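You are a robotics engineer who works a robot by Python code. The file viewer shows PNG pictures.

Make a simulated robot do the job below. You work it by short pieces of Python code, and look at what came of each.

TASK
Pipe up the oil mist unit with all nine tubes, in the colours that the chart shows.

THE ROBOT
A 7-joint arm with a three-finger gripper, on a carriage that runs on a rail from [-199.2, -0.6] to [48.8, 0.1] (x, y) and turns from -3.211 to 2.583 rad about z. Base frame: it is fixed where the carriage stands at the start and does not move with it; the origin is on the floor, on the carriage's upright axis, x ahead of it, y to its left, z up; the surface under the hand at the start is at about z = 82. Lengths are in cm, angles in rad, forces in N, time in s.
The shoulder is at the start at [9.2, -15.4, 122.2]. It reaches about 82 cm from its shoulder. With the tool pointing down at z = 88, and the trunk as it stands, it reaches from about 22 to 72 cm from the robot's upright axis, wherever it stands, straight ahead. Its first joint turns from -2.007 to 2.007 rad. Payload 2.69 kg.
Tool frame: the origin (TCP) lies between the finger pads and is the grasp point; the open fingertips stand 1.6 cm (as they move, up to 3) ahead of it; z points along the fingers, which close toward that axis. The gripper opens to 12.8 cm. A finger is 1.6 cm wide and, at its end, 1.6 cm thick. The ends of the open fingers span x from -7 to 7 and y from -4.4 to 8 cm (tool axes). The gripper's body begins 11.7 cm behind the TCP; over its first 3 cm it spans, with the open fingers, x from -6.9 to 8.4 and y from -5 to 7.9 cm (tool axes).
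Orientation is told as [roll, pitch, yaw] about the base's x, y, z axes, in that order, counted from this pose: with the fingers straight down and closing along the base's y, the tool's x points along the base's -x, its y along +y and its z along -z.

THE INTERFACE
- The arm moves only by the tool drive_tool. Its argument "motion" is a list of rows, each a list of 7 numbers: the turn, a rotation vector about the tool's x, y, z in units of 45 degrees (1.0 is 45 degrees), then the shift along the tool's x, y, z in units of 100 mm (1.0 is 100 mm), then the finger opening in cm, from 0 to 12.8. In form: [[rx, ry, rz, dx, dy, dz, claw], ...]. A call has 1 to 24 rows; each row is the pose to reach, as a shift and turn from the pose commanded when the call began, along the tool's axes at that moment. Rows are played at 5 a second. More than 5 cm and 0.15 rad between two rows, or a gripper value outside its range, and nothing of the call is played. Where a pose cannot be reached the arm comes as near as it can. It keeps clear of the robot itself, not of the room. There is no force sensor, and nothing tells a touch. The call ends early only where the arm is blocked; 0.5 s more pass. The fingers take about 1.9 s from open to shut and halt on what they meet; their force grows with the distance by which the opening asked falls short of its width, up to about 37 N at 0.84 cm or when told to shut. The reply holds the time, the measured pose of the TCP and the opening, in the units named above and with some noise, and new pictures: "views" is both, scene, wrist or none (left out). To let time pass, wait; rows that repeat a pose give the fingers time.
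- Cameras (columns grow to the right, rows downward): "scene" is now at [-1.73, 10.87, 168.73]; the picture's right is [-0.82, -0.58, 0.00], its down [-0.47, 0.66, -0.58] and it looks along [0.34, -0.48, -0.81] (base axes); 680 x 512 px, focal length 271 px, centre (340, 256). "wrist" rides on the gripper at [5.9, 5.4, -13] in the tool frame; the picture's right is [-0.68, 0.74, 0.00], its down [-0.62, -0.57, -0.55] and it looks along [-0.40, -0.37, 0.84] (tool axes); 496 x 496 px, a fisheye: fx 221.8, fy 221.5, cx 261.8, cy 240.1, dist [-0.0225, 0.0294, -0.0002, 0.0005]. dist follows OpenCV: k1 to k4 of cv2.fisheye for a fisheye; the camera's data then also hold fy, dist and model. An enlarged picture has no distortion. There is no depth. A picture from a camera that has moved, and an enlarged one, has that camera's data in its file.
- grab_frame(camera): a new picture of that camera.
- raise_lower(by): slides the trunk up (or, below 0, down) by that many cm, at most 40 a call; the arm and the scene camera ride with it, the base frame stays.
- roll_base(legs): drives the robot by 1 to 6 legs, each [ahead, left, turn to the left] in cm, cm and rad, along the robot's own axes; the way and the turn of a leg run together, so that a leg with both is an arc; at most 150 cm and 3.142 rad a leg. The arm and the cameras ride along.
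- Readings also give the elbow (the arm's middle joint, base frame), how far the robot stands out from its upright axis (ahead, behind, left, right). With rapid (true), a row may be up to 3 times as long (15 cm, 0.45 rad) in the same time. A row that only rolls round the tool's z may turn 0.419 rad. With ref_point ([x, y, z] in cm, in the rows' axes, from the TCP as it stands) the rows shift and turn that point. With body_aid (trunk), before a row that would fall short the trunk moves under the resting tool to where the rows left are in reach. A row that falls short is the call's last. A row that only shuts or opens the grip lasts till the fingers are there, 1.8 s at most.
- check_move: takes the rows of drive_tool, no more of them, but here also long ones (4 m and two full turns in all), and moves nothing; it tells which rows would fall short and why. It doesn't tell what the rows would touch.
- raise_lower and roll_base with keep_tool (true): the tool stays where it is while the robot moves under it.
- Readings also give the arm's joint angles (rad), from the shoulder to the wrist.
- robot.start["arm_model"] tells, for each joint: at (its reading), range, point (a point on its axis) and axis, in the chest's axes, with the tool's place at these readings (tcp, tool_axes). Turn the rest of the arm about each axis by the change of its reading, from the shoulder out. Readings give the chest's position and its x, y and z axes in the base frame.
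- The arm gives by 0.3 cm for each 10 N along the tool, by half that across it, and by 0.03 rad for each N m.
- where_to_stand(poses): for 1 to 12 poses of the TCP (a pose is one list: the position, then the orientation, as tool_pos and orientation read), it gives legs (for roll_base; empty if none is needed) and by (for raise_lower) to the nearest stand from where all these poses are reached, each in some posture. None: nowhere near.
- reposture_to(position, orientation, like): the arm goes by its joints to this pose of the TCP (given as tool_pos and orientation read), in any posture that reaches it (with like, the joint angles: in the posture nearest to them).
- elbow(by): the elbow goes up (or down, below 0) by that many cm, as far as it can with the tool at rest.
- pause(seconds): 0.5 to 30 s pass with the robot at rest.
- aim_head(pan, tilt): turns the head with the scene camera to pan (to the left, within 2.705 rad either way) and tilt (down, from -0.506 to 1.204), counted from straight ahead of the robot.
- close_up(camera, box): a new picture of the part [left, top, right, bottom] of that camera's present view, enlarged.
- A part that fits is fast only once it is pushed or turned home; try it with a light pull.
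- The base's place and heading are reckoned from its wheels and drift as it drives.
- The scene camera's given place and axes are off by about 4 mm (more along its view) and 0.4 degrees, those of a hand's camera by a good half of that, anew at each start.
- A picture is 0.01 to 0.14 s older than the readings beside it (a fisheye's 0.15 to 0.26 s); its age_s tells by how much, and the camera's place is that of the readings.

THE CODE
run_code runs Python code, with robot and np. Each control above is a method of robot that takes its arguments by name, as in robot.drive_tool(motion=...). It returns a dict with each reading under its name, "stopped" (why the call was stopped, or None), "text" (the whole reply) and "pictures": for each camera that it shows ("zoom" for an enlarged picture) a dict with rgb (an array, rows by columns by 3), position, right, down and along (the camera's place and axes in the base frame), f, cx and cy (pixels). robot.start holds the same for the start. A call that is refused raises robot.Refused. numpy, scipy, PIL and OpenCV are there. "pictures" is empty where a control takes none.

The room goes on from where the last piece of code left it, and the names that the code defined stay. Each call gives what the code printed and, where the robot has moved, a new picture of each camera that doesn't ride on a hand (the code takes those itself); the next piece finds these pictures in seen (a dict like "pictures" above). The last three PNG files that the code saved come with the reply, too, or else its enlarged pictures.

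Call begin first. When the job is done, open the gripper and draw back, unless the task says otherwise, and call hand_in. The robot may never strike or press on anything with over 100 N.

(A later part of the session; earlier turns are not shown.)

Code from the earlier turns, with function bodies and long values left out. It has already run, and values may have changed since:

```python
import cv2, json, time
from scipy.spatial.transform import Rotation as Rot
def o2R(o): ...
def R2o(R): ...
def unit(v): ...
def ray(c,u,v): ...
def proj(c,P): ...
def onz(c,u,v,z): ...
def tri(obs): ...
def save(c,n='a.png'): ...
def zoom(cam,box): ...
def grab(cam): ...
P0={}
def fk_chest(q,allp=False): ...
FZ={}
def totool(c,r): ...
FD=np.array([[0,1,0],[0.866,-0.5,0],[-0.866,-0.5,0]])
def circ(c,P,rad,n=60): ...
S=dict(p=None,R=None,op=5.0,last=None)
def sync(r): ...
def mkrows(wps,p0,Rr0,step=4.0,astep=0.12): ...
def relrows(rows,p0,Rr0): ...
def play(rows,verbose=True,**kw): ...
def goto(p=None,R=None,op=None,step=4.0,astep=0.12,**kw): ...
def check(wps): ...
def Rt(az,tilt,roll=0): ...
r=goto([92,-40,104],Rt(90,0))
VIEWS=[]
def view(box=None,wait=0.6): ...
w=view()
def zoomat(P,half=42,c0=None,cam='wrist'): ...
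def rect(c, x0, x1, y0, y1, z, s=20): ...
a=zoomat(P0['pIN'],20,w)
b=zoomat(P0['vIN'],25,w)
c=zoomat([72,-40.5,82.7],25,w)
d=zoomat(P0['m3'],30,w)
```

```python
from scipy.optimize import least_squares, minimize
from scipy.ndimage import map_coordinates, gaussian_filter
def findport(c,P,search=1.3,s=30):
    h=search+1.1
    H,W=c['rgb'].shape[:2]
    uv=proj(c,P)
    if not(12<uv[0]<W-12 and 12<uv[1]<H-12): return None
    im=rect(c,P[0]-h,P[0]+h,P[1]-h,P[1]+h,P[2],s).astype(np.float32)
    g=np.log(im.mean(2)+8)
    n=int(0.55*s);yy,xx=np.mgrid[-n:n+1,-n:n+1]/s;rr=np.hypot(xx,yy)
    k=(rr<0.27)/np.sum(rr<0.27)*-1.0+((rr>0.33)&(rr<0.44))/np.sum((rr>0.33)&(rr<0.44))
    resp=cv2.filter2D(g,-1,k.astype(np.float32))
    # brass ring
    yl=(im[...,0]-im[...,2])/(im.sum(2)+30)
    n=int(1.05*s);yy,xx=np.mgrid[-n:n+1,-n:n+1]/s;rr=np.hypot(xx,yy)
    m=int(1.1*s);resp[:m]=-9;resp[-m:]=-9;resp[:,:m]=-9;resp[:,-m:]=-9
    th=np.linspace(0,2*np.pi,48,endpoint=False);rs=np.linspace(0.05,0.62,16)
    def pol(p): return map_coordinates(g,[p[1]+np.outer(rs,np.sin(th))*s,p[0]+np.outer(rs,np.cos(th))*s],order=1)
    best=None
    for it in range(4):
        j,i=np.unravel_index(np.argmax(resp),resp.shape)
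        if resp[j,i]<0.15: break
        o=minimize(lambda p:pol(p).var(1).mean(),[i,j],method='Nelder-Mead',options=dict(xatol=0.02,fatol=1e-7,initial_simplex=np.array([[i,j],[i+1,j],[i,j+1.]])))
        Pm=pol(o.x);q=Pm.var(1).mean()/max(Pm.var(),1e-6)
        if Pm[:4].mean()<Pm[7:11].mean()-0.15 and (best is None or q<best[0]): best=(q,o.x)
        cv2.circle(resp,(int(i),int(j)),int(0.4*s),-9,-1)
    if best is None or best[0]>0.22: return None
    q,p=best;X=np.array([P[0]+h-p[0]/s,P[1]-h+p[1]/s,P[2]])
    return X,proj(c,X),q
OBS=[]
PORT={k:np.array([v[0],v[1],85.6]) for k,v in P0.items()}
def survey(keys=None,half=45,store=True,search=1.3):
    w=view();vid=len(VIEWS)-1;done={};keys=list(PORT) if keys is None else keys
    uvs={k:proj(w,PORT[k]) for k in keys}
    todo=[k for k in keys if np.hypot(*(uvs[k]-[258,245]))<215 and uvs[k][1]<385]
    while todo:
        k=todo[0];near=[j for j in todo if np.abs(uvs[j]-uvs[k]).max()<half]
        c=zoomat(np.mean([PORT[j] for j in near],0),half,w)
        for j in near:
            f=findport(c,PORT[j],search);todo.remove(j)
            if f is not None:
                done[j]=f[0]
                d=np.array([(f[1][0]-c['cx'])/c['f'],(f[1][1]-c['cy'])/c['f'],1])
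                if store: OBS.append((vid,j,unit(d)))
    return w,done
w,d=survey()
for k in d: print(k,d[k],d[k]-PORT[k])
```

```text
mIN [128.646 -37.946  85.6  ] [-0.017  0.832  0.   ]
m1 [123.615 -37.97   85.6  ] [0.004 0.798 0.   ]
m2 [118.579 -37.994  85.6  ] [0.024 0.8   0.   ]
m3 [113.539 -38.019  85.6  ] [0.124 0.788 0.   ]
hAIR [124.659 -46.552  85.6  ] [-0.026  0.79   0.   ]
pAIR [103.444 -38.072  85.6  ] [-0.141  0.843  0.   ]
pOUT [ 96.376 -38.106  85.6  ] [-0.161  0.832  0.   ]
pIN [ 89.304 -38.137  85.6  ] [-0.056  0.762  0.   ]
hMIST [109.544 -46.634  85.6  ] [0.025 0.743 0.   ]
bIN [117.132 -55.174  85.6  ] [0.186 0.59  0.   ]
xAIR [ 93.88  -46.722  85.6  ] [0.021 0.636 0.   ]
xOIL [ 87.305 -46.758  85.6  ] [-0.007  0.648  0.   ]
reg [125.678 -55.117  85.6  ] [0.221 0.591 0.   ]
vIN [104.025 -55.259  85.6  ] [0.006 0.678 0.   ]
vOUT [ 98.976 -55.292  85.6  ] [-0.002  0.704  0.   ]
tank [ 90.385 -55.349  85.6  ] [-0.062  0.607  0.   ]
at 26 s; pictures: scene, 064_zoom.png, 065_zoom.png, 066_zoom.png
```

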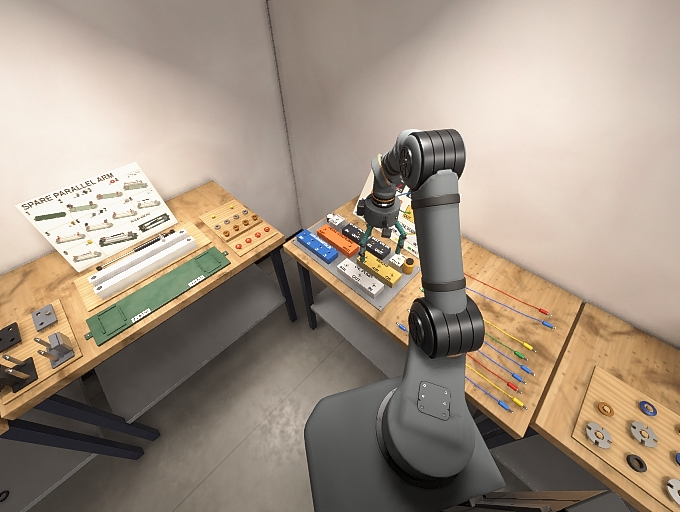

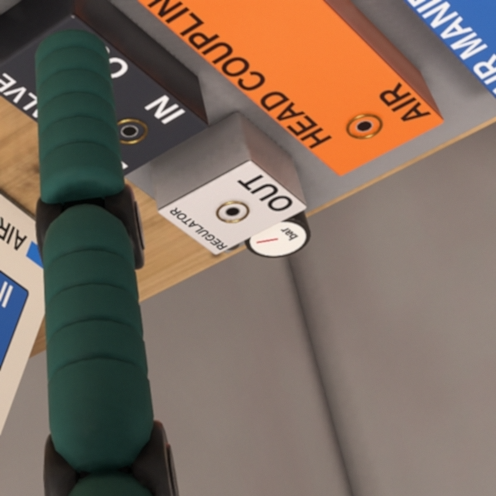

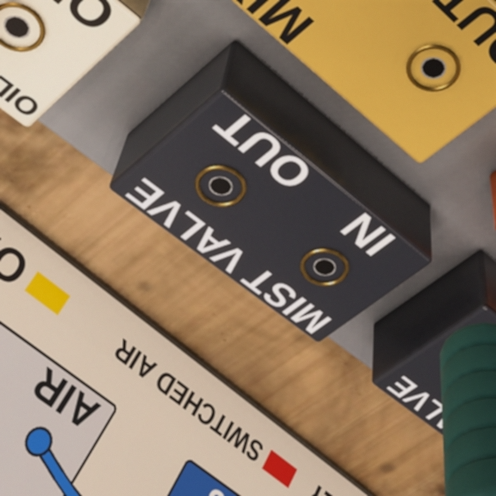

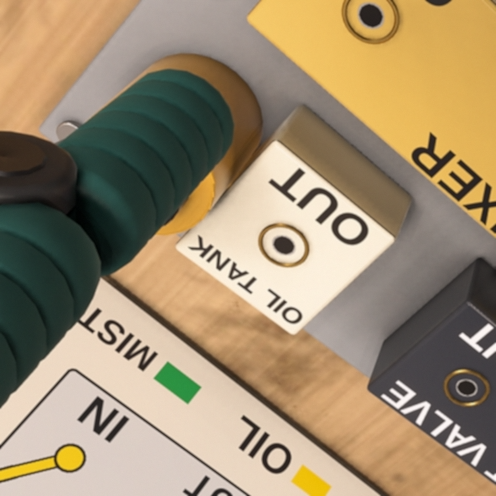

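```python
poses=[([100,-42,97],Rt(90,0)),([106,-40,99],Rt(-30,15,-170)),([112,-42,99],Rt(-30,35,180)),([120,-46,99],Rt(-33,45,180)),([108,-40,100],Rt(-33,45,140)),([100,-42,100],Rt(-33,30,-140)),([98,-42,100],Rt(0,0,-60)),([98,-44,100],Rt(0,0,0))]
print(check(poses))
for p,R in poses[:5]:
    goto(p,R,op=11)
    w,d=survey(search=1.5);print(len(d),np.mean([d[k]-PORT[k] for k in d],0))
save(w,'a.png')
```

```text
every row is in reach
at [ 99.8  -42.09  97.01] err [-0.2  -0.09  0.01] 0.008 open 10.97 q [ 0.438 -0.382  0.979  1.283 -0.276  1.035 -0.88 ]
14 [-0.021  0.608  0.   ]
at [106.   -40.14  99.36] err [ 0.   -0.14  0.36] 0.005 open 10.97 q [ 0.532 -0.614  0.873  1.466 -0.183  0.627 -1.484]
13 [0.411 0.603 0.   ]
at [111.96 -42.18  99.23] err [-0.04 -0.18  0.23] 0.006 open 10.97 q [ 0.735 -0.904  0.96   1.48  -0.744  0.145 -0.782]
9 [0.69  0.508 0.   ]
at [120.1  -46.09  99.29] err [ 0.1  -0.09  0.29] 0.005 open 10.97 q [ 0.73  -0.916  1.22   1.014 -0.922  0.234 -0.621]
4 [0.753 0.318 0.   ]
at [107.93 -40.02 100.29] err [-0.07 -0.02  0.29] 0.007 open 10.97 q [ 1.484 -1.766  1.108  1.232 -1.466  0.25  -0.71 ]
12 [0.603 0.697 0.   ]
at 38 s; pictures: scene, a.png
```

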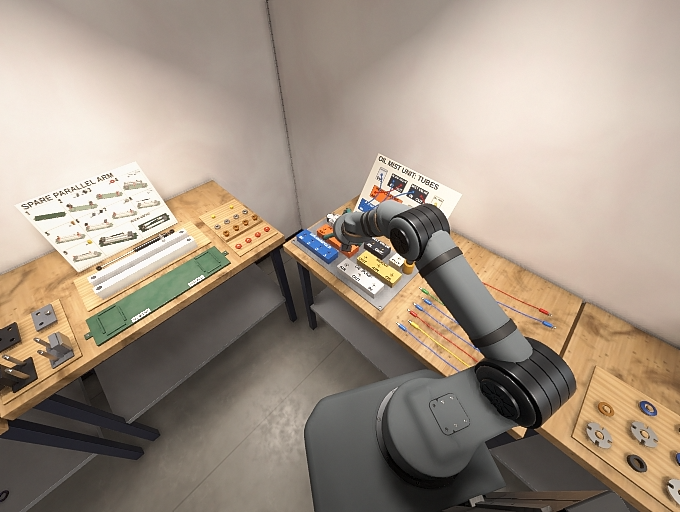

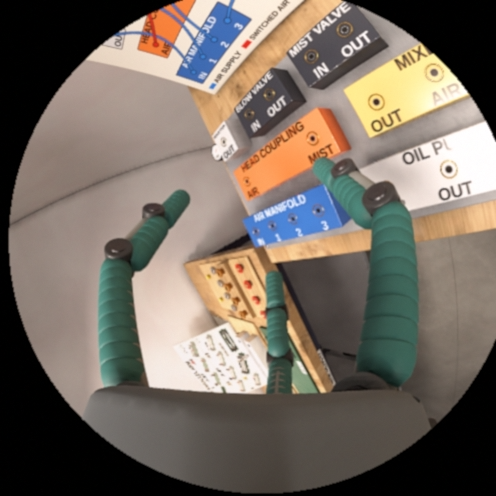

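```python
for p,R in [([104,-42,100],Rt(-33,15,180)),([100,-42,100],Rt(-33,20,-130)),([98,-42,100],Rt(0,0,-50)),([96,-44,100],Rt(0,0,0)),([104,-42,98],Rt(-20,25,-30))]:
    goto(p,R,op=11)
    w,d=survey(search=1.5);print(len(d),np.mean([d[k]-PORT[k] for k in d],0))
def camM(c): return np.c_[c['right'],c['down'],c['along']]
def orth(M):
    U,_,V=np.linalg.svd(M);return U@V
def fk_base(r):
    p,R=fk_chest(r['joint angles']);C=orth(np.array(r['chest axes']).T)
    return np.array(r['chest position'])+C@p,C@R
for vid in sorted({o[0] for o in OBS}):
    c=VIEWS[vid];r=c['r'];R=o2R(r['orientation']);pf,Rf=fk_base(r);pc,Rc=c['cmd']
    print(vid,'rd',R.T@(c['position']-r['tool_pos']),'fk',Rf.T@(c['position']-pf),'cmd',Rc.T@(c['position']-pc),'| rot',Rot.from_matrix(Rf.T@orth(camM(c))).as_rotvec(),Rot.from_matrix(R.T@orth(camM(c))).as_rotvec(), r['chest position'])
```

```text
at [103.94 -41.97 100.36] err [-0.06  0.03  0.36] 0.004 open 10.97 q [ 0.567 -0.607  0.833  1.497 -0.188  0.635 -1.646]
12 [0.414 0.746 0.   ]
at [ 99.97 -42.17 100.28] err [-0.03 -0.17  0.28] 0.005 open 10.97 q [ 0.569 -0.559  0.7    1.845 -0.091  0.286 -0.73 ]
15 [0.357 0.331 0.   ]
at [ 97.88 -41.98 100.25] err [-0.12  0.02  0.25] 0.008 open 10.97 q [ 0.354 -0.244  0.845  1.428 -0.264  1.018 -0.239]
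15 [0.006 0.831 0.   ]
at [ 96.01 -43.99 100.28] err [0.01 0.01 0.28] 0.008 open 10.97 q [ 0.291 -0.096  0.827  1.468 -0.251  0.984  0.557]
12 [-0.234  1.015  0.   ]
at [103.99 -41.93  98.28] err [-0.01  0.07  0.28] 0.003 open 10.97 q [ 0.524 -0.49   0.798  1.792  0.607  0.183  0.145]
16 [0.041 0.902 0.   ]
1 rd [  5.907   5.505 -12.915] fk [  5.889   5.443 -12.964] cmd [  5.98   5.59 -13.34] | rot [-0.293 -0.667  2.237] [-0.294 -0.665  2.235] [48.32, 0.08, 124.26]
2 rd [  5.858   5.39  -13.024] fk [  5.82    5.42  -12.995] cmd [  5.96   5.34 -13.28] | rot [-0.293 -0.668  2.235] [-0.291 -0.67   2.234] [48.29, 0.1, 124.26]
3 rd [  5.721   5.457 -13.045] fk [  5.802   5.375 -13.058] cmd [  5.871   5.301 -13.339] | rot [-0.292 -0.669  2.235] [-0.292 -0.666  2.236] [48.32, 0.08, 124.26]
4 rd [  5.811   5.328 -13.08 ] fk [  5.837   5.441 -13.008] cmd [  5.93    5.188 -13.216] | rot [-0.292 -0.668  2.233] [-0.294 -0.668  2.232] [48.38, 0.09, 124.22]
5 rd [  5.874   5.207 -13.025] fk [  5.874   5.383 -13.007] cmd [  5.829   4.959 -13.161] | rot [-0.294 -0.668  2.233] [-0.293 -0.667  2.232] [48.38, 0.09, 124.22]
6 rd [  5.741   5.415 -13.028] fk [  5.712   5.628 -12.965] cmd [  5.872   5.361 -13.23 ] | rot [-0.295 -0.666  2.236] [-0.294 -0.666  2.233] [48.39, 0.08, 124.22]
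7 rd [  5.66    5.415 -12.823] fk [  5.723   5.478 -12.842] cmd [  5.735   5.405 -13.168] | rot [-0.294 -0.669  2.235] [-0.295 -0.669  2.234] [48.37, 0.09, 124.22]
8 rd [  5.667   5.474 -13.026] fk [  5.795   5.423 -13.007] cmd [  5.691   5.39  -13.213] | rot [-0.293 -0.668  2.235] [-0.295 -0.668  2.235] [48.38, 0.09, 124.22]
9 rd [  5.844   5.673 -13.152] fk [  5.874   5.607 -13.021] cmd [  5.831   5.564 -13.39 ] | rot [-0.29  -0.667  2.236] [-0.292 -0.668  2.234] [48.37, 0.1, 124.22]
10 rd [  5.903   5.358 -13.007] fk [  5.873   5.339 -13.01 ] cmd [  5.95   5.31 -13.33] | rot [-0.293 -0.669  2.237] [-0.293 -0.665  2.236] [48.38, 0.09, 124.22]
11 rd [  5.89    5.404 -12.925] fk [  5.922   5.343 -12.818] cmd [  5.83    5.526 -13.207] | rot [-0.292 -0.667  2.234] [-0.295 -0.669  2.234] [48.38, 0.1, 124.22]
at 50 s; pictures: scene, 189_zoom.png, 190_zoom.png, 191_zoom.png
```

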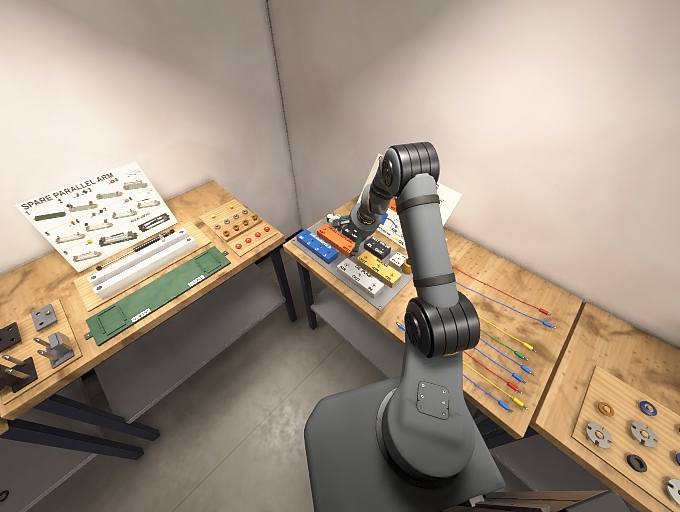

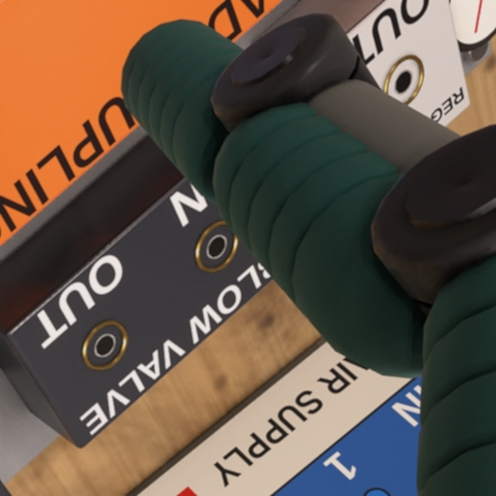

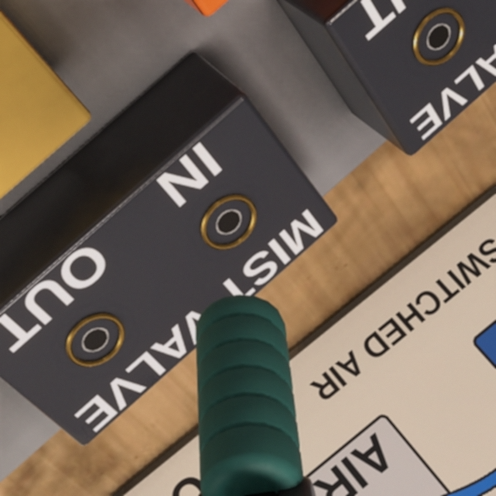

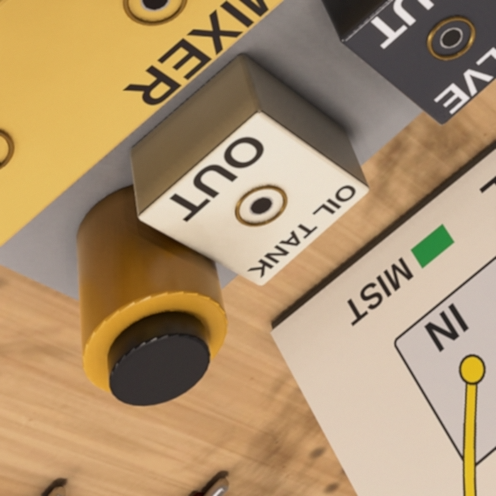

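```python
KEYS=list(PORT);VIDS=sorted({o[0] for o in OBS})
TCn=np.array([5.83,5.43,-13.0]);RCn=Rot.from_rotvec([-0.2928,-0.668,2.2348]).as_matrix()
def srcpose(c,src):
    r=c['r']
    if src=='cam':
        R=orth(camM(c))@RCn.T;return c['position']-R@TCn,R
    if src=='fk': return fk_base(r)
    if src=='rd': return np.array(r['tool_pos']),o2R(r['orientation'])
    if src=='cmd': return c['cmd']
def bundle(src,sp=0.07,sr=0.001):
    base={v:srcpose(VIEWS[v],src) for v in VIDS}
    def unpack(x):
        tc=x[:3];Rc=RCn@Rot.from_rotvec(x[3:6]).as_matrix();z=x[6];xy=x[7:43].reshape(18,2);dv=x[43:].reshape(-1,6);return tc,Rc,z,xy,dv
    def res(x):
        tc,Rc,z,xy,dv=unpack(x);out=[];cam={}
        for i,v in enumerate(VIDS):
            p,R=base[v];R=R@Rot.from_rotvec(dv[i,3:]).as_matrix();p=p+dv[i,:3];cam[v]=(p+R@tc,R@Rc)
        for v,k,d in OBS:
            C,M=cam[v];e=unit(M.T@(np.r_[xy[KEYS.index(k)],z]-C));out.append((e-d)/0.0005)
        return np.r_[np.concatenate(out),(dv[:,:3]/sp).ravel(),(dv[:,3:]/sr).ravel(),(tc-TCn)/0.3]
    x0=np.r_[TCn,0,0,0,85.6,np.array([PORT[k][:2] for k in KEYS]).ravel(),np.zeros(6*len(VIDS))]
    o=least_squares(res,x0,loss='soft_l1');tc,Rc,z,xy,dv=unpack(o.x)
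    e=np.linalg.norm(o.fun[:3*len(OBS)].reshape(-1,3),axis=1)*0.0005
    print(src,'cost',round(o.cost,1),'tc',tc,'dR',o.x[3:6]*1000,'z',round(z,3),'med px err',np.median(e).round(5),'max',e.max().round(4),'dv rms',dv.std(0)*[1,1,1,1000,1000,1000])
    return tc,Rc,z,xy,dv
B={s:bundle(s) for s in ['cam','fk','rd','cmd']}
print(B['cam'][3]); print(B['cam'][4]*[1,1,1,1000,1000,1000]);print(B['fk'][4]*[1,1,1,1000,1000,1000])
```

```text
cam cost 201.1 tc [  5.743   5.607 -13.302] dR [-1.196  0.441  2.932] z 86.377 med px err 0.00013 max 0.0628 dv rms [0.063 0.046 0.086 0.361 0.328 0.612]
fk cost 194.7 tc [  5.748   5.546 -13.367] dR [-1.538  1.508  1.885] z 86.54 med px err 0.00013 max 0.0628 dv rms [0.039 0.039 0.034 0.422 0.514 0.679]
rd cost 197.0 tc [  5.75    5.586 -13.118] dR [-1.566  2.263  1.619] z 86.11 med px err 0.00013 max 0.0628 dv rms [0.048 0.047 0.048 0.46  0.37  0.79 ]
cmd cost 223.2 tc [  5.765   5.54  -13.243] dR [-1.006  0.631  3.1  ] z 86.206 med px err 0.00017 max 0.0626 dv rms [0.06  0.071 0.053 1.195 1.208 2.185]
[[128.419 -37.815]
 [123.427 -37.827]
 [118.431 -37.843]
 [113.441 -37.85 ]
 [103.452 -37.876]
 [ 96.459 -37.894]
 [ 89.468 -37.903]
 [124.447 -46.321]
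 [109.465 -46.352]
 [100.474 -46.377]
 [ 93.979 -46.394]
 [ 87.484 -46.404]
 [125.46  -54.808]
 [116.968 -54.824]
 [111.98  -54.84 ]
 [103.987 -54.857]
 [ 98.993 -54.871]
 [ 90.497 -54.893]]
[[ 0.057  0.003  0.055  0.434 -0.31   0.021]
 [ 0.077  0.034 -0.007 -0.503 -0.52   0.652]
 [-0.02  -0.005 -0.045  0.369 -0.072 -0.277]
 [ 0.011  0.033 -0.006 -0.425  0.111  0.624]
 [ 0.013  0.101 -0.068 -0.271  0.069  0.842]
 [ 0.087 -0.024  0.166  0.393  0.134 -0.513]
 [-0.062 -0.059  0.135 -0.115  0.543 -0.723]
 [-0.082  0.012 -0.028  0.002  0.638 -0.015]
 [-0.096 -0.08  -0.081 -0.399 -0.188 -0.857]
 [ 0.058 -0.01  -0.077  0.021 -0.122 -0.455]
 [-0.056  0.002  0.12   0.522 -0.168  0.887]]
[[ 0.009  0.004  0.015 -0.056 -0.128  0.933]
 [ 0.099  0.01   0.024 -0.239 -0.529  0.137]
 [ 0.011 -0.051  0.055  1.033  0.047 -0.008]
 [ 0.    -0.011  0.034  0.105 -0.02  -0.772]
 [ 0.025  0.06  -0.     0.159 -0.258 -0.407]
 [-0.062 -0.055 -0.019 -0.609 -0.252 -0.127]
 [-0.004  0.025  0.01   0.032 -0.258 -0.481]
 [-0.02  -0.022  0.014  0.074  0.395  0.338]
 [-0.038  0.075 -0.064 -0.463  0.669  0.069]
 [ 0.005 -0.028 -0.035 -0.224 -0.407  1.668]
 [-0.003  0.009 -0.045  0.39   1.293 -0.574]]
at 50 s; pictures: none, as the robot has not moved
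```

```python
TC,RC,ZP,xy,_=B['fk']; TC=TC.copy()
GRID=dict(mIN=(39,0),m1=(34,0),m2=(29,0),m3=(24,0),pAIR=(14,0),pOUT=(7,0),pIN=(0,0),hAIR=(35,-8.5),hMIST=(20,-8.5),xOUT=(11,-8.5),xAIR=(4.5,-8.5),xOIL=(-2,-8.5),reg=(36,-17),bIN=(27.5,-17),bOUT=(22.5,-17),vIN=(14.5,-17),vOUT=(9.5,-17),tank=(1,-17))
G=np.array([GRID[k] for k in KEYS],float)
def fit2(G,xy):
    g=G-G.mean(0);x=xy-xy.mean(0);a=np.arctan2((g[:,0]*x[:,1]-g[:,1]*x[:,0]).sum(),(g*x).sum());Rm=np.array([[np.cos(a),-np.sin(a)],[np.sin(a),np.cos(a)]])
    return a,xy.mean(0)-Rm@G.mean(0),np.sqrt((x**2).sum()/(g**2).sum()),Rm
a,t,sc_,Rm=fit2(G,xy);print(a,t,sc_,np.abs((G-G.mean(0))@Rm.T*sc_+xy.mean(0)-xy).max())
PORT={k:np.r_[Rm@G[i]+t,ZP] for i,k in enumerate(KEYS)}
def tcam(c):
    d=dict(c);d['position']=TC;d['right'],d['down'],d['along']=RC.T;return d
def wcam(c,pose=None):
    p,R=fk_base(c['r']) if pose is None else pose
    d=dict(c);d['position']=p+R@TC;d['right'],d['down'],d['along']=(R@RC).T;d['pose']=(p,R);return d
def greenness(im):
    im=im.astype(np.float32);return (im[...,1]-im[...,0])/(im[...,1]+im[...,0]+10)
def tipedge(c,P,rad=0.8):
    ct=tcam(c);u=proj(ct,P);back=proj(ct,P-[0,0,1.0]);d=unit(u-back);a0=np.arctan2(d[1],d[0])
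    rp=np.linalg.norm(circ(ct,P,rad)-u,axis=1).mean();im=c['rgb'].astype(np.float32);pts=[]
    for a in a0+np.radians(np.arange(-100,101,8)):
        rs=np.arange(0.6*rp,1.5*rp,0.25);xs=u[0]+rs*np.cos(a);ys=u[1]+rs*np.sin(a)
        v=map_coordinates(im[...,0],[ys,xs],order=1);g=np.gradient(gaussian_filter(v,3));i=np.argmax(g)
        if v[max(i-16,0)]<60 and g[i]>2: pts.append((xs[i],ys[i]))
    return np.array(pts)
def segdist(C,d,P,ax,L=1.5):
    ss=np.linspace(-L,0,31);Q=P+np.outer(ss,ax)-C;return np.linalg.norm(np.cross(Q,d),axis=1).min()
EP={};ims=[]
for op in [1.0,2.0,3.0,5.0]:
    c,r=FZ[op];im=c['rgb'].copy()
    for i,f in enumerate(FD):
        if i==2 and op<1.5: continue
        P=f*(op/2+0.8)+[0,0,2.2];e=tipedge(c,P);ct=tcam(c);rays=[ray(ct,*x) for x in e]
        o=least_squares(lambda x:[segdist(TC,d,x[:3],np.array([0,0,1.]))-x[3] for d in rays]+[(x[2]-2.1)*10],np.r_[P,0.8],loss='soft_l1',f_scale=0.02)
        EP[op,i]=rays;print(op,i,len(e),o.x,o.x[:3]-f*(op/2+0.8),np.abs(o.fun).max().round(3))
        for x in e: cv2.circle(im,(int(x[0]),int(x[1])),1,(255,0,0),-1)
    ims.append(im)
save(np.vstack([np.hstack(ims[:2]),np.hstack(ims[2:])]),'a.png')
```

```text
0.004113567778872471 [ 89.425 -37.964] 0.9965884398234526 0.005504671754195556
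1.0 0 25 [0.04  1.277 2.1   0.778] [ 0.04  -0.023  2.1  ] 0.013
1.0 1 24 [ 1.141 -0.653  2.1    0.784] [ 0.015 -0.003  2.1  ] 0.009
2.0 0 24 [0.073 1.794 2.1   0.777] [ 0.073 -0.006  2.1  ] 0.175
2.0 1 17 [ 1.587 -0.873  2.1    0.795] [0.028 0.027 2.1  ] 0.314
2.0 2 17 [-1.451 -0.865  2.1    0.766] [0.107 0.035 2.1  ] 0.01
3.0 0 20 [0.099 2.304 2.1   0.773] [0.099 0.004 2.1  ] 0.309
3.0 1 19 [ 2.055 -1.048  2.1    0.766] [0.063 0.102 2.1  ] 0.273
3.0 2 26 [-1.865 -1.087  2.1    0.779] [0.127 0.063 2.1  ] 0.025
5.0 0 24 [0.108 3.291 2.1   0.774] [ 0.108 -0.009  2.1  ] 0.078
5.0 1 26 [ 2.902 -1.554  2.1    0.773] [0.044 0.096 2.1  ] 0.012
5.0 2 26 [-2.708 -1.567  2.1    0.777] [0.15  0.083 2.1  ] 0.015
at 50 s; pictures: a.png
```

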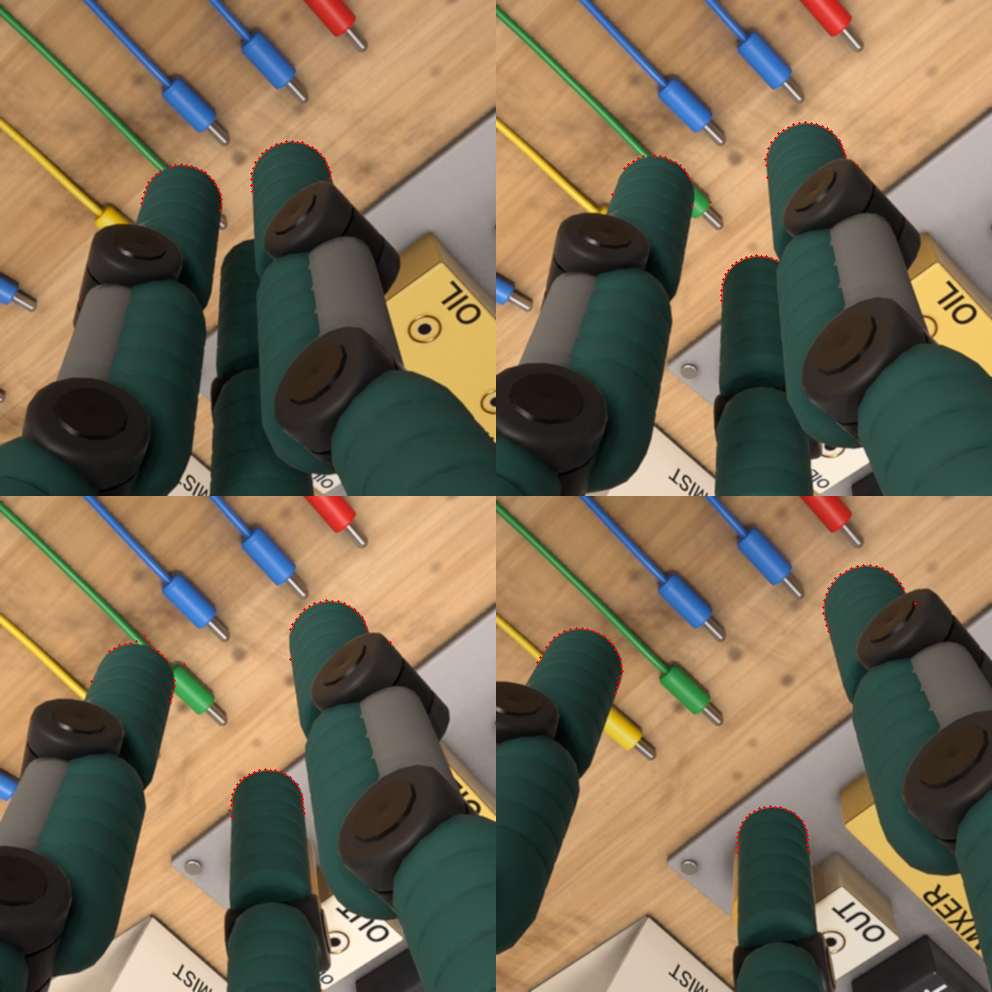

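```python
def bundle2(sp=0.05,sr=0.0007):
    base={v:fk_base(VIEWS[v]['r']) for v in VIDS};ops=[1.0,2.0,3.0,5.0]
    good={k:np.array([d for d in v]) for k,v in EP.items()}
    def res(x):
        tc=x[:3];Rc=RCn@Rot.from_rotvec(x[3:6]).as_matrix();z=x[6];a=x[7];t=x[8:10];fz=x[10:14];fr=x[14];dr=x[15];dv=x[16:].reshape(-1,6)
        Rm=np.array([[np.cos(a),-np.sin(a)],[np.sin(a),np.cos(a)]]);xy=G@Rm.T+t;out=[];cam={}
        for i,v in enumerate(VIDS):
            p,R=base[v];R=R@Rot.from_rotvec(dv[i,3:]).as_matrix();p=p+dv[i,:3];cam[v]=(p+R@tc,R@Rc)
        for v,k,d in OBS:
            C,M=cam[v];e=unit(M.T@(np.r_[xy[KEYS.index(k)],z]-C));out.append((e-d)/0.0003)
        for (op,i),rays in good.items():
            D=rays@RC@Rc.T;P=FD[i]*(op/2+0.8+dr)+[0,0,fz[ops.index(op)]]
            Q=P+np.outer(np.linspace(-1.5,0,16),[0,0,1])-tc
            out.append((np.linalg.norm(np.cross(Q[None],D[:,None]),axis=2).min(1)-fr)/0.03)
        return np.r_[np.concatenate(out),(dv[:,:3]/sp).ravel(),(dv[:,3:]/sr).ravel(),(tc-TCn)/0.25,dr/0.03,(fr-0.8)/0.02]
    x0=np.r_[TC,0,0,0,86.3,a,t,2.2,2.2,2.2,2.2,0.8,0,np.zeros(6*len(VIDS))]
    o=least_squares(res,x0,loss='cauchy');x=o.x
    J=o.jac;sd=np.sqrt(np.diag(np.linalg.inv(J.T@J)))
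    print('cost',o.cost,'tc',x[:3],'dR',x[3:6]*1000,'z',x[6],'grid',x[7:10],'fz',x[10:14],'fr',x[14:16]);print(sd[:16]);print(x[16:].reshape(-1,6).std(0))
    return x
x=bundle2()
```

```text
cost 67.46692685773172 tc [  5.744   5.573 -13.291] dR [-1.564  2.013  1.877] z 86.3788180315568 grid [  0.004  89.487 -37.978] fz [2.233 2.33  2.404 2.427] fr [ 0.788 -0.013]
[0.017 0.017 0.088 0.    0.001 0.001 0.082 0.001 0.031 0.027 0.094 0.094 0.094 0.094 0.004 0.006]
[0.045 0.039 0.036 0.001 0.001 0.001]
at 50 s; pictures: none, as the robot has not moved
```

```python
TC=x[:3].copy();RC=RCn@Rot.from_rotvec(x[3:6]).as_matrix();ZP=x[6];GP=x[7:10].copy()
def setports(GP):
    a=GP[0];Rm=np.array([[np.cos(a),-np.sin(a)],[np.sin(a),np.cos(a)]])
    for i,k in enumerate(KEYS): PORT[k]=np.r_[Rm@G[i]+GP[1:3],ZP]
setports(GP)
def wz(P,half=30,w=None):
    w=view() if w is None else w
    return wcam(zoomat(P,half,wcam(w)))
goto([88,-42,102],Rt(0,0,0),op=11)
goto([78,-40,94],Rt(0,0,0))
w=view();A1=wz([72.5,-35,82.7],25,w);A2=wz([72.5,-42,82.7],25,w)
goto([72,-40,94],Rt(0,0,-90))
w=view();B1=wz([72.5,-35,82.7],25,w);B2=wz([72.5,-42,82.7],25,w)
save(np.vstack([np.hstack([A1['rgb'],A2['rgb']]),np.hstack([B1['rgb'],B2['rgb']])]),'a.png')
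```

```text
at [ 87.97 -41.98 102.35] err [-0.03  0.02  0.35] 0.005 open 10.97 q [ 0.321 -0.031  0.586  1.866 -0.202  0.801  0.518]
at [ 78.1  -40.11  94.11] err [ 0.1  -0.11  0.11] 0.005 open 10.97 q [ 0.417  0.035  0.677  2.264 -0.04   0.23   0.494]
at [ 71.97 -39.88  94.13] err [-0.03  0.12  0.13] 0.002 open 10.97 q [ 0.744 -0.297  0.644  2.391 -0.014  0.122 -1.045]
at 57 s; pictures: scene, a.png
```

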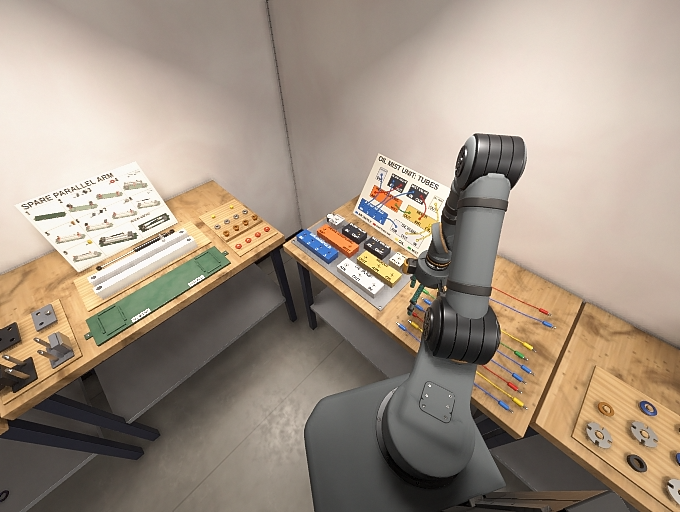

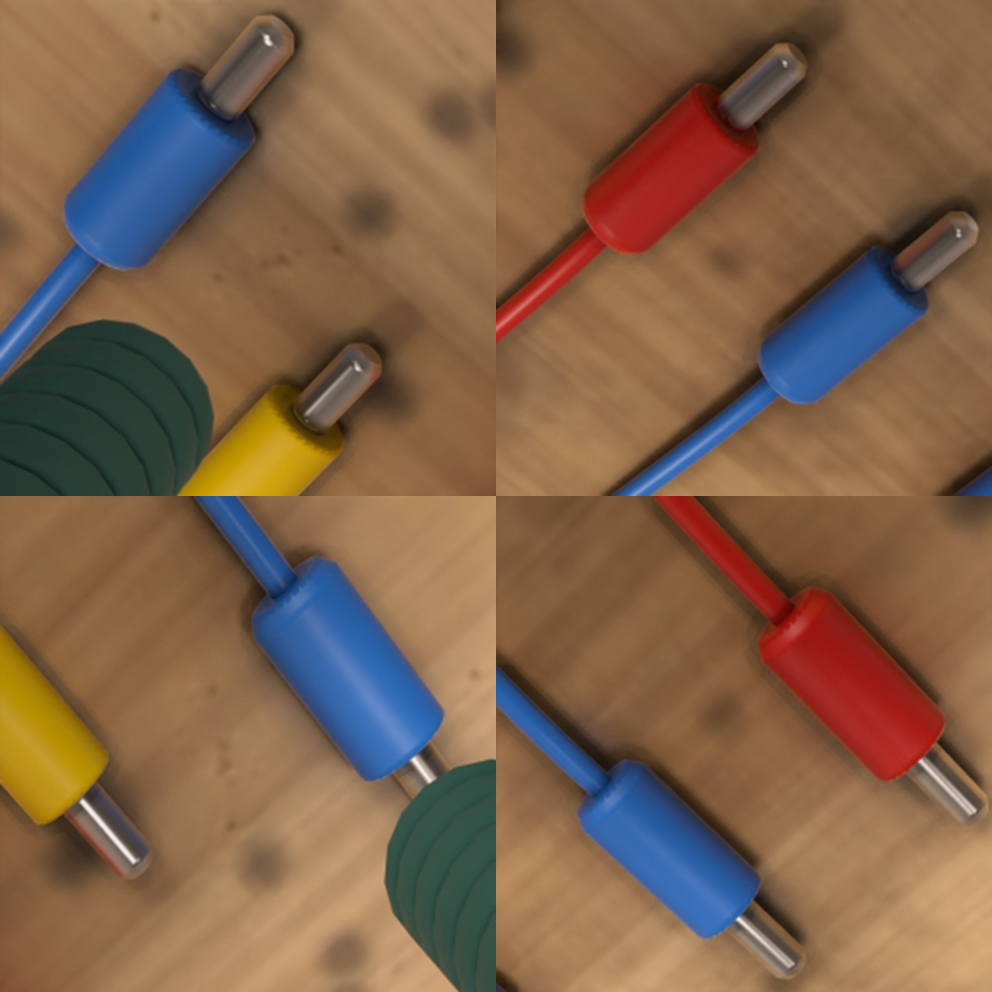

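```python
from scipy.spatial import ConvexHull
DIM=dict(L=2.6,a=0.7,lp=1.4,rp=0.3)
def cmask(im,col):
    im=im.astype(np.float32);R,G_,B_=im[...,0],im[...,1],im[...,2];s=R+G_+B_+15
    if col=='blue': m=((B_-R)/s-0.06)/0.2
    elif col=='red': m=((R-2*G_)/s-0.08)/0.3
    elif col=='yellow': m=np.minimum(((G_-B_)/s-0.215)/0.14,((R-G_)/s+0.01)/0.06)
    elif col=='green': m=np.minimum(((G_-B_)/s-0.115)/0.12,((G_-R)/s-0.06)/0.15)
    return np.clip(m+0.5,0,1)
def fingermask(im):
    im=im.astype(np.float32);R,G_,B_=im[...,0],im[...,1],im[...,2];s=R+G_+B_+15
    return (((G_-R)/s>0.035)&((G_-B_)/s<0.11)&((G_-B_)/s>-0.02))
def frame(ax):
    a=unit(np.cross(ax,[0.13,0.27,0.95] if abs(ax[2])<0.8 else [0.9,0.3,0.1]));return a,np.cross(ax,a)
def rings(F,ax,prof,n=40):
    a,b=frame(ax);t=np.linspace(0,2*np.pi,n,endpoint=False);c=np.outer(np.cos(t),a)+np.outer(np.sin(t),b)
    return np.concatenate([F+ax*s+c*r for s,r in prof])
def bodyprof(D): return [(0,D['a']-0.08),(-0.08,D['a']),(-D['L']+0.2,D['a']),(-D['L'],D['a']-0.16)]
def pinprof(D): return [(0,D['rp'])]+[(D['lp']-D['rp']+D['rp']*np.sin(t),D['rp']*np.cos(t)) for t in np.radians([0,25,50,70,88])]
def hull(c,P):
    uv=proj(c,P);return uv[ConvexHull(uv).vertices]
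def resample(h,n):
    h=np.vstack([h,h[:1]]);s=np.r_[0,np.cumsum(np.linalg.norm(np.diff(h,axis=0),axis=1))];t=np.linspace(0,s[-1],n,endpoint=False)
    p=np.c_[np.interp(t,s,h[:,0]),np.interp(t,s,h[:,1])];d=np.roll(p,-1,0)-np.roll(p,1,0);nn=np.c_[d[:,1],-d[:,0]];return p,nn/np.linalg.norm(nn,axis=1)[:,None]
def sdist(h,pts):
    e=np.roll(h,-1,0)-h;n=np.c_[e[:,1],-e[:,0]];n/=np.linalg.norm(n,axis=1)[:,None]+1e-12
    return (pts@n.T-(h*n).sum(1)).max(1)
def bodyedges(c,col,F,ax,D,rng):
    if 'm'+col not in c: c['m'+col]=gaussian_filter(cmask(c['rgb'],col),0.7);c['fm']=gaussian_filter(fingermask(c['rgb']).astype(float),1.0)
    m=c['m'+col];p,n=resample(hull(c,rings(F,ax,bodyprof(D))),90);k=c['f']/np.dot(F-c['position'],c['along']);ts=np.arange(-rng*k,rng*k,0.5);out=[]
    for pi,ni in zip(p,n):
        q=pi+np.outer(ts,ni)
        if q.min()<1 or q[:,0].max()>m.shape[1]-2 or q[:,1].max()>m.shape[0]-2: continue
        v=map_coordinates(m,[q[:,1],q[:,0]],order=1);cr=np.where((v[:-1]>=0.5)&(v[1:]<0.5))[0]
        if len(cr)==0: continue
        i=cr[np.argmin(np.abs(ts[cr]))];e=q[i]+(q[i+1]-q[i])*(v[i]-0.5)/(v[i]-v[i+1])
        o=e+np.outer([3,5,7],ni)
        if map_coordinates(c['fm'],[o[:,1],o[:,0]],order=1).min()>0.5: continue
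        out.append(e)
    return np.array(out).reshape(-1,2),k
def drawplug(c,F,ax,D=DIM,im=None,pts=None,col=(255,255,255)):
    im=c['rgb'].copy() if im is None else im
    for prof in (bodyprof(D),pinprof(D)):
        cv2.polylines(im,[np.int32(hull(c,rings(F,ax,prof))*16)],True,col,1,cv2.LINE_AA,4)
    if pts is not None:
        for e in pts: cv2.circle(im,(int(round(e[0])),int(round(e[1]))),1,(255,0,255),-1)
    return im
def fitplug(cams,col,F,ax,prior=None,dims=False,tips=(),rngs=(0.5,0.3,0.15,0.1),D=None):
    D=dict(DIM if D is None else D);F=np.array(F,float);ax=unit(ax)
    for rng in rngs:
        E=[bodyedges(c,col,F,ax,D,rng) for c in cams];a,b=frame(ax)
        def un(x):
            d=dict(D)
            if dims: d['L']+=x[5];d['a']+=x[6]
            return F+x[:3],unit(ax+a*x[3]+b*x[4]),d
        def res(x):
            f,A,d=un(x);P=rings(f,A,bodyprof(d));out=[sdist(hull(c,P),e)/k/0.02 for c,(e,k) in zip(cams,E) if len(e)]
            for c,uv in tips: out.append(np.cross(ray(c,*uv),f+A*(d['lp']-d['rp'])-c['position'])/0.005)
            if prior: out.append(np.array(prior(f,A)))
            return np.concatenate(out+[x*0.3])
        def loss(z):
            rho=np.vstack([np.log1p(z),1/(1+z),-1/(1+z)**2]);n=sum(len(e) for e,k in E)
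            rho[0,n:]=z[n:];rho[1,n:]=1;rho[2,n:]=0;return rho
        sc=max(1,rng/0.1)
        o=least_squares(res,np.zeros(7 if dims else 5),loss=loss,f_scale=sc,diff_step=None);F,ax,D=un(o.x)
    n=sum(len(e) for e,k in E);inl=np.mean(np.abs(o.fun[:n])<2)
    return F,ax,D,[e for e,k in E],(n,round(inl,2))
def tile(ims,n=2):
    ims=list(ims);h=max(i.shape[0] for i in ims);w=max(i.shape[1] for i in ims)
    ims=[np.pad(i,((0,h-i.shape[0]),(0,w-i.shape[1]),(0,0))) for i in ims]
    while len(ims)%n: ims.append(np.zeros_like(ims[0]))
    return np.vstack([np.hstack(ims[i:i+n]) for i in range(0,len(ims),n)])
ims=[]
for cams,col,uvs in [((A1,B1),'blue',((162,168),(349,668-496))),((A2,B2),'red',((672-496,168),(853-496,684-496))),((A2,B2),'blue',((843-496,324),(670-496,848-496)))]:
    C,e=tri([(cams[0],*uvs[0]),(cams[1],*uvs[1])])
    F,ax,D,E,q=fitplug(cams,col,C+[1.3,0,0],[1,0,0],dims=True);print(col,F,ax,D,q,e)
    ims+=[drawplug(c,F,ax,D,pts=e) for c,e in zip(cams,E)]
save(tile(ims[:4]),'a.png')
```

```text
blue [ 73.799 -33.25   82.975] [1.    0.006 0.016] {'L': np.float64(2.595921788386123), 'a': np.float64(0.627155359318458), 'lp': 1.4, 'rp': 0.3} (162, np.float64(0.99)) [0.028562286078416523, 0.028562286078420488]
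red [ 73.98  -40.203  82.927] [1.    0.005 0.001] {'L': np.float64(2.599617831684238), 'a': np.float64(0.6290064501408036), 'lp': 1.4, 'rp': 0.3} (163, np.float64(1.0)) [0.013617270012114551, 0.013617270012125782]
blue [ 74.001 -43.777  82.979] [1.    0.01  0.015] {'L': np.float64(2.6161090159722247), 'a': np.float64(0.6189110680118793), 'lp': 1.4, 'rp': 0.3} (163, np.float64(1.0)) [0.001488062508080047, 0.001488062508059742]
at 57 s; pictures: a.png
```

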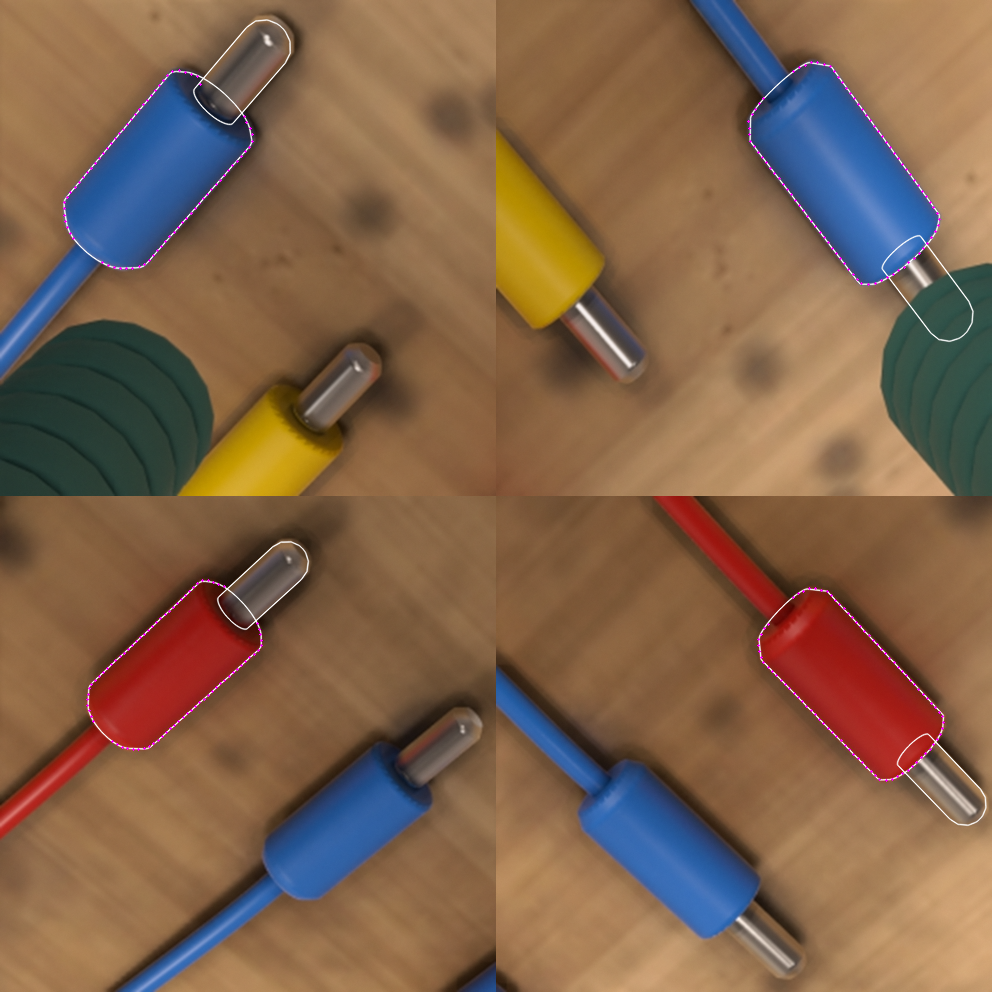

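```python
DIM.update(L=2.6,a=0.625,lp=1.42,rp=0.3)
ZT=82.33
def ballz(op): return float(np.interp(op,[0,1,2,3,5,8,12.8],[2.12,2.233,2.33,2.40,2.43,2.15,1.0]))
def pinch(op): return np.array([0,-0.5*(op/2+0.8),ballz(op)])
PIN=pinch(1.6)
def tcp_for(P,R,off=PIN): return np.array(P,float)-R@off
goto([72,-40,102],Rt(0,0,-45),op=4)
R=Rt(0,45,0)
print(check([(tcp_for([71.8,-33.25,92],R),R),(tcp_for([71.8,-33.25,83.2],R),R)]))
for k,az,t in [('reg',-35.5,45),('reg',-35.5,50),('mIN',-25,35),('mIN',-25,45),('hAIR',-31,40)]:
    R=Rt(az,t,180);p=tcp_for(PORT[k]+[0,0,2.5],R)
    try: print(k,t,robot.where_to_stand(poses=[list(map(float,np.r_[p,R2o(R)]))])['text'])
    except Exception as e: print(k,e)
```

```text
at [ 71.89 -39.87 102.18] err [-0.11  0.13  0.18] 0.003 open 4.03 q [ 0.63  -0.113  0.344  2.379 -0.117  0.48  -0.407]
every row is in reach
reg 45 legs: None
by: None
reg 50 legs: [[0.0, 0.0, 0.262]]
by: -10.0
mIN 35 legs: [[0.0, 0.0, 0.524]]
by: -10.0
mIN 45 legs: [[0.0, 0.0, 0.524]]
by: -10.0
hAIR 40 legs: [[0.0, 0.0, 0.262]]
by: -10.0
at 59 s; pictures: scene
```

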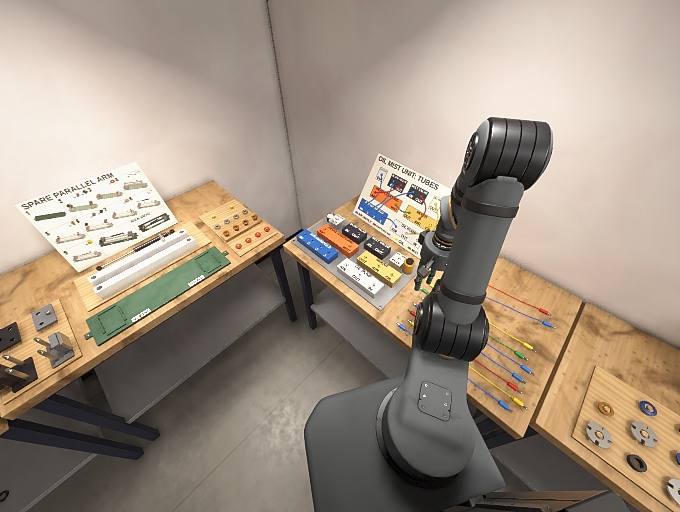

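```python
def meas(wait=0.5):
    r=robot.pause(seconds=wait);S['last']=r;return fk_base(r)
def resync(wait=0.5):
    S['p'],S['R']=meas(wait)
def gop(P,R=None,op=None,off=None,**kw):
    R=S['R'] if R is None else R
    return goto(tcp_for(P,R,PIN if off is None else off),R,op,**kw)
def fine(P,R,off=None,n=2,tol=0.04,op=None):
    off=PIN if off is None else off
    for i in range(n+1):
        resync();e=np.array(P)-(S['p']+S['R']@off);ea=np.linalg.norm(Rot.from_matrix(S['R'].T@R).as_rotvec())
        if (np.linalg.norm(e)<tol and ea<0.01) or i==n: break
        gop(P,R,op,off,verbose=False,step=1.0)
    print('fine err',e,round(ea,4))
resync()
R=Rt(0,45,0)
gop([71.8,-33.25,92],R,op=3.4)
gop([71.8,-33.25,86],R)
w=view();save(w,'a.png')
H1=wz([72.5,-33.25,82.95],30,w)
F,ax,_,E,q=fitplug([H1],'blue',[73.8,-33.25,82.95],[1,0,0],prior=lambda f,A:[(f[2]-82.95)/0.03,A[2]/0.01]);print(F,ax,q)
save(drawplug(H1,F,ax,pts=E[0]),'b.png')
```

```text
at [ 70.91 -33.08  94.18] err [ 0.164  0.17  -0.006] 0.006 open 3.41 q [ 1.85  -1.271  1.04   2.464  1.955  1.155 -2.279]
at [ 71.09 -33.16  88.26] err [0.344 0.09  0.074] 0.006 open 3.41 q [ 1.78  -1.187  1.253  2.37   1.967  1.248 -2.416]
[ 73.662 -33.073  82.949] [1.    0.013 0.001] (46, np.float64(1.0))
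at 63 s; pictures: scene, a.png, b.png
```

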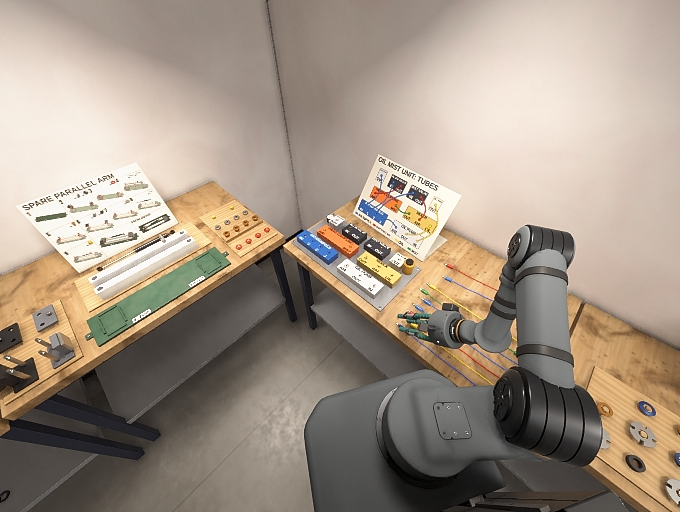

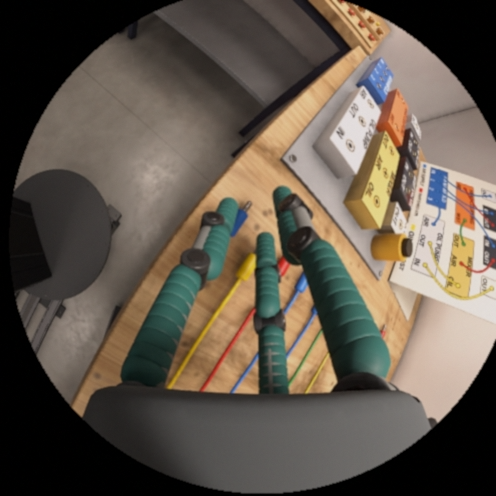

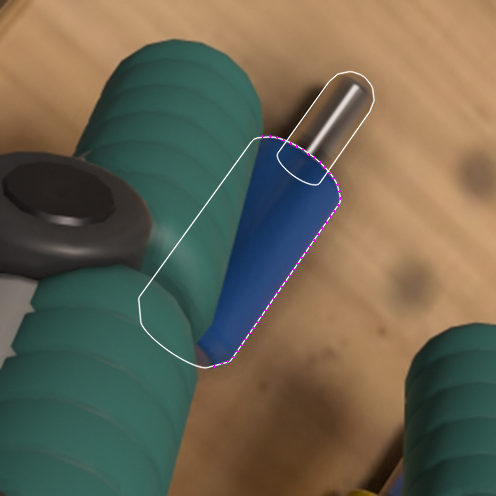

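```python
az=np.degrees(np.arctan2(ax[1],ax[0]));R=Rt(az,45,0)
Pg=F-ax*1.95;Pg[2]=ZT+0.8
gop(Pg+[0,0,1.8],R,op=2.5)
fine(Pg+[0,0,1.8],R)
gop(Pg+[0,0,0.25],R,step=0.6)
fine(Pg+[0,0,0.25],R,n=1)
c1=wz(F-ax*1.0,28)
F1,ax1,_,E,q=fitplug([c1],'blue',F,ax,prior=lambda f,A:[(f[2]-82.95)/0.03,A[2]/0.01]);print(F1,ax1,q)
p,Rm_=c1['pose'];print('in tool',Rm_.T@(F1-p),Rm_.T@ax1)
save(drawplug(c1,F1,ax1,pts=E[0]),'a.png')
sc=grab('scene');z=zoomat(F,40,sc,'scene');save(z,'b.png')
```

```text
at [ 70.97 -33.05  87.21] err [0.312 0.061 0.094] 0.002 open 2.47 q [ 1.784 -1.182  1.286  2.34   1.957  1.237 -2.426]
fine err [0.042 0.097 0.008] 0.0058
at [ 70.56 -33.03  85.5 ] err [-0.098  0.081 -0.066] 0.006 open 2.47 q [ 1.754 -1.131  1.391  2.271  1.946  1.255 -2.471]
fine err [ 0.033 -0.095 -0.052] 0.0046
[ 73.512 -33.079  82.916] [ 1.    -0.015  0.001] (70, np.float64(0.83))
in tool [-0.093  0.129  3.953] [-0.023  0.707  0.707]
at 70 s; pictures: scene, a.png, b.png
```

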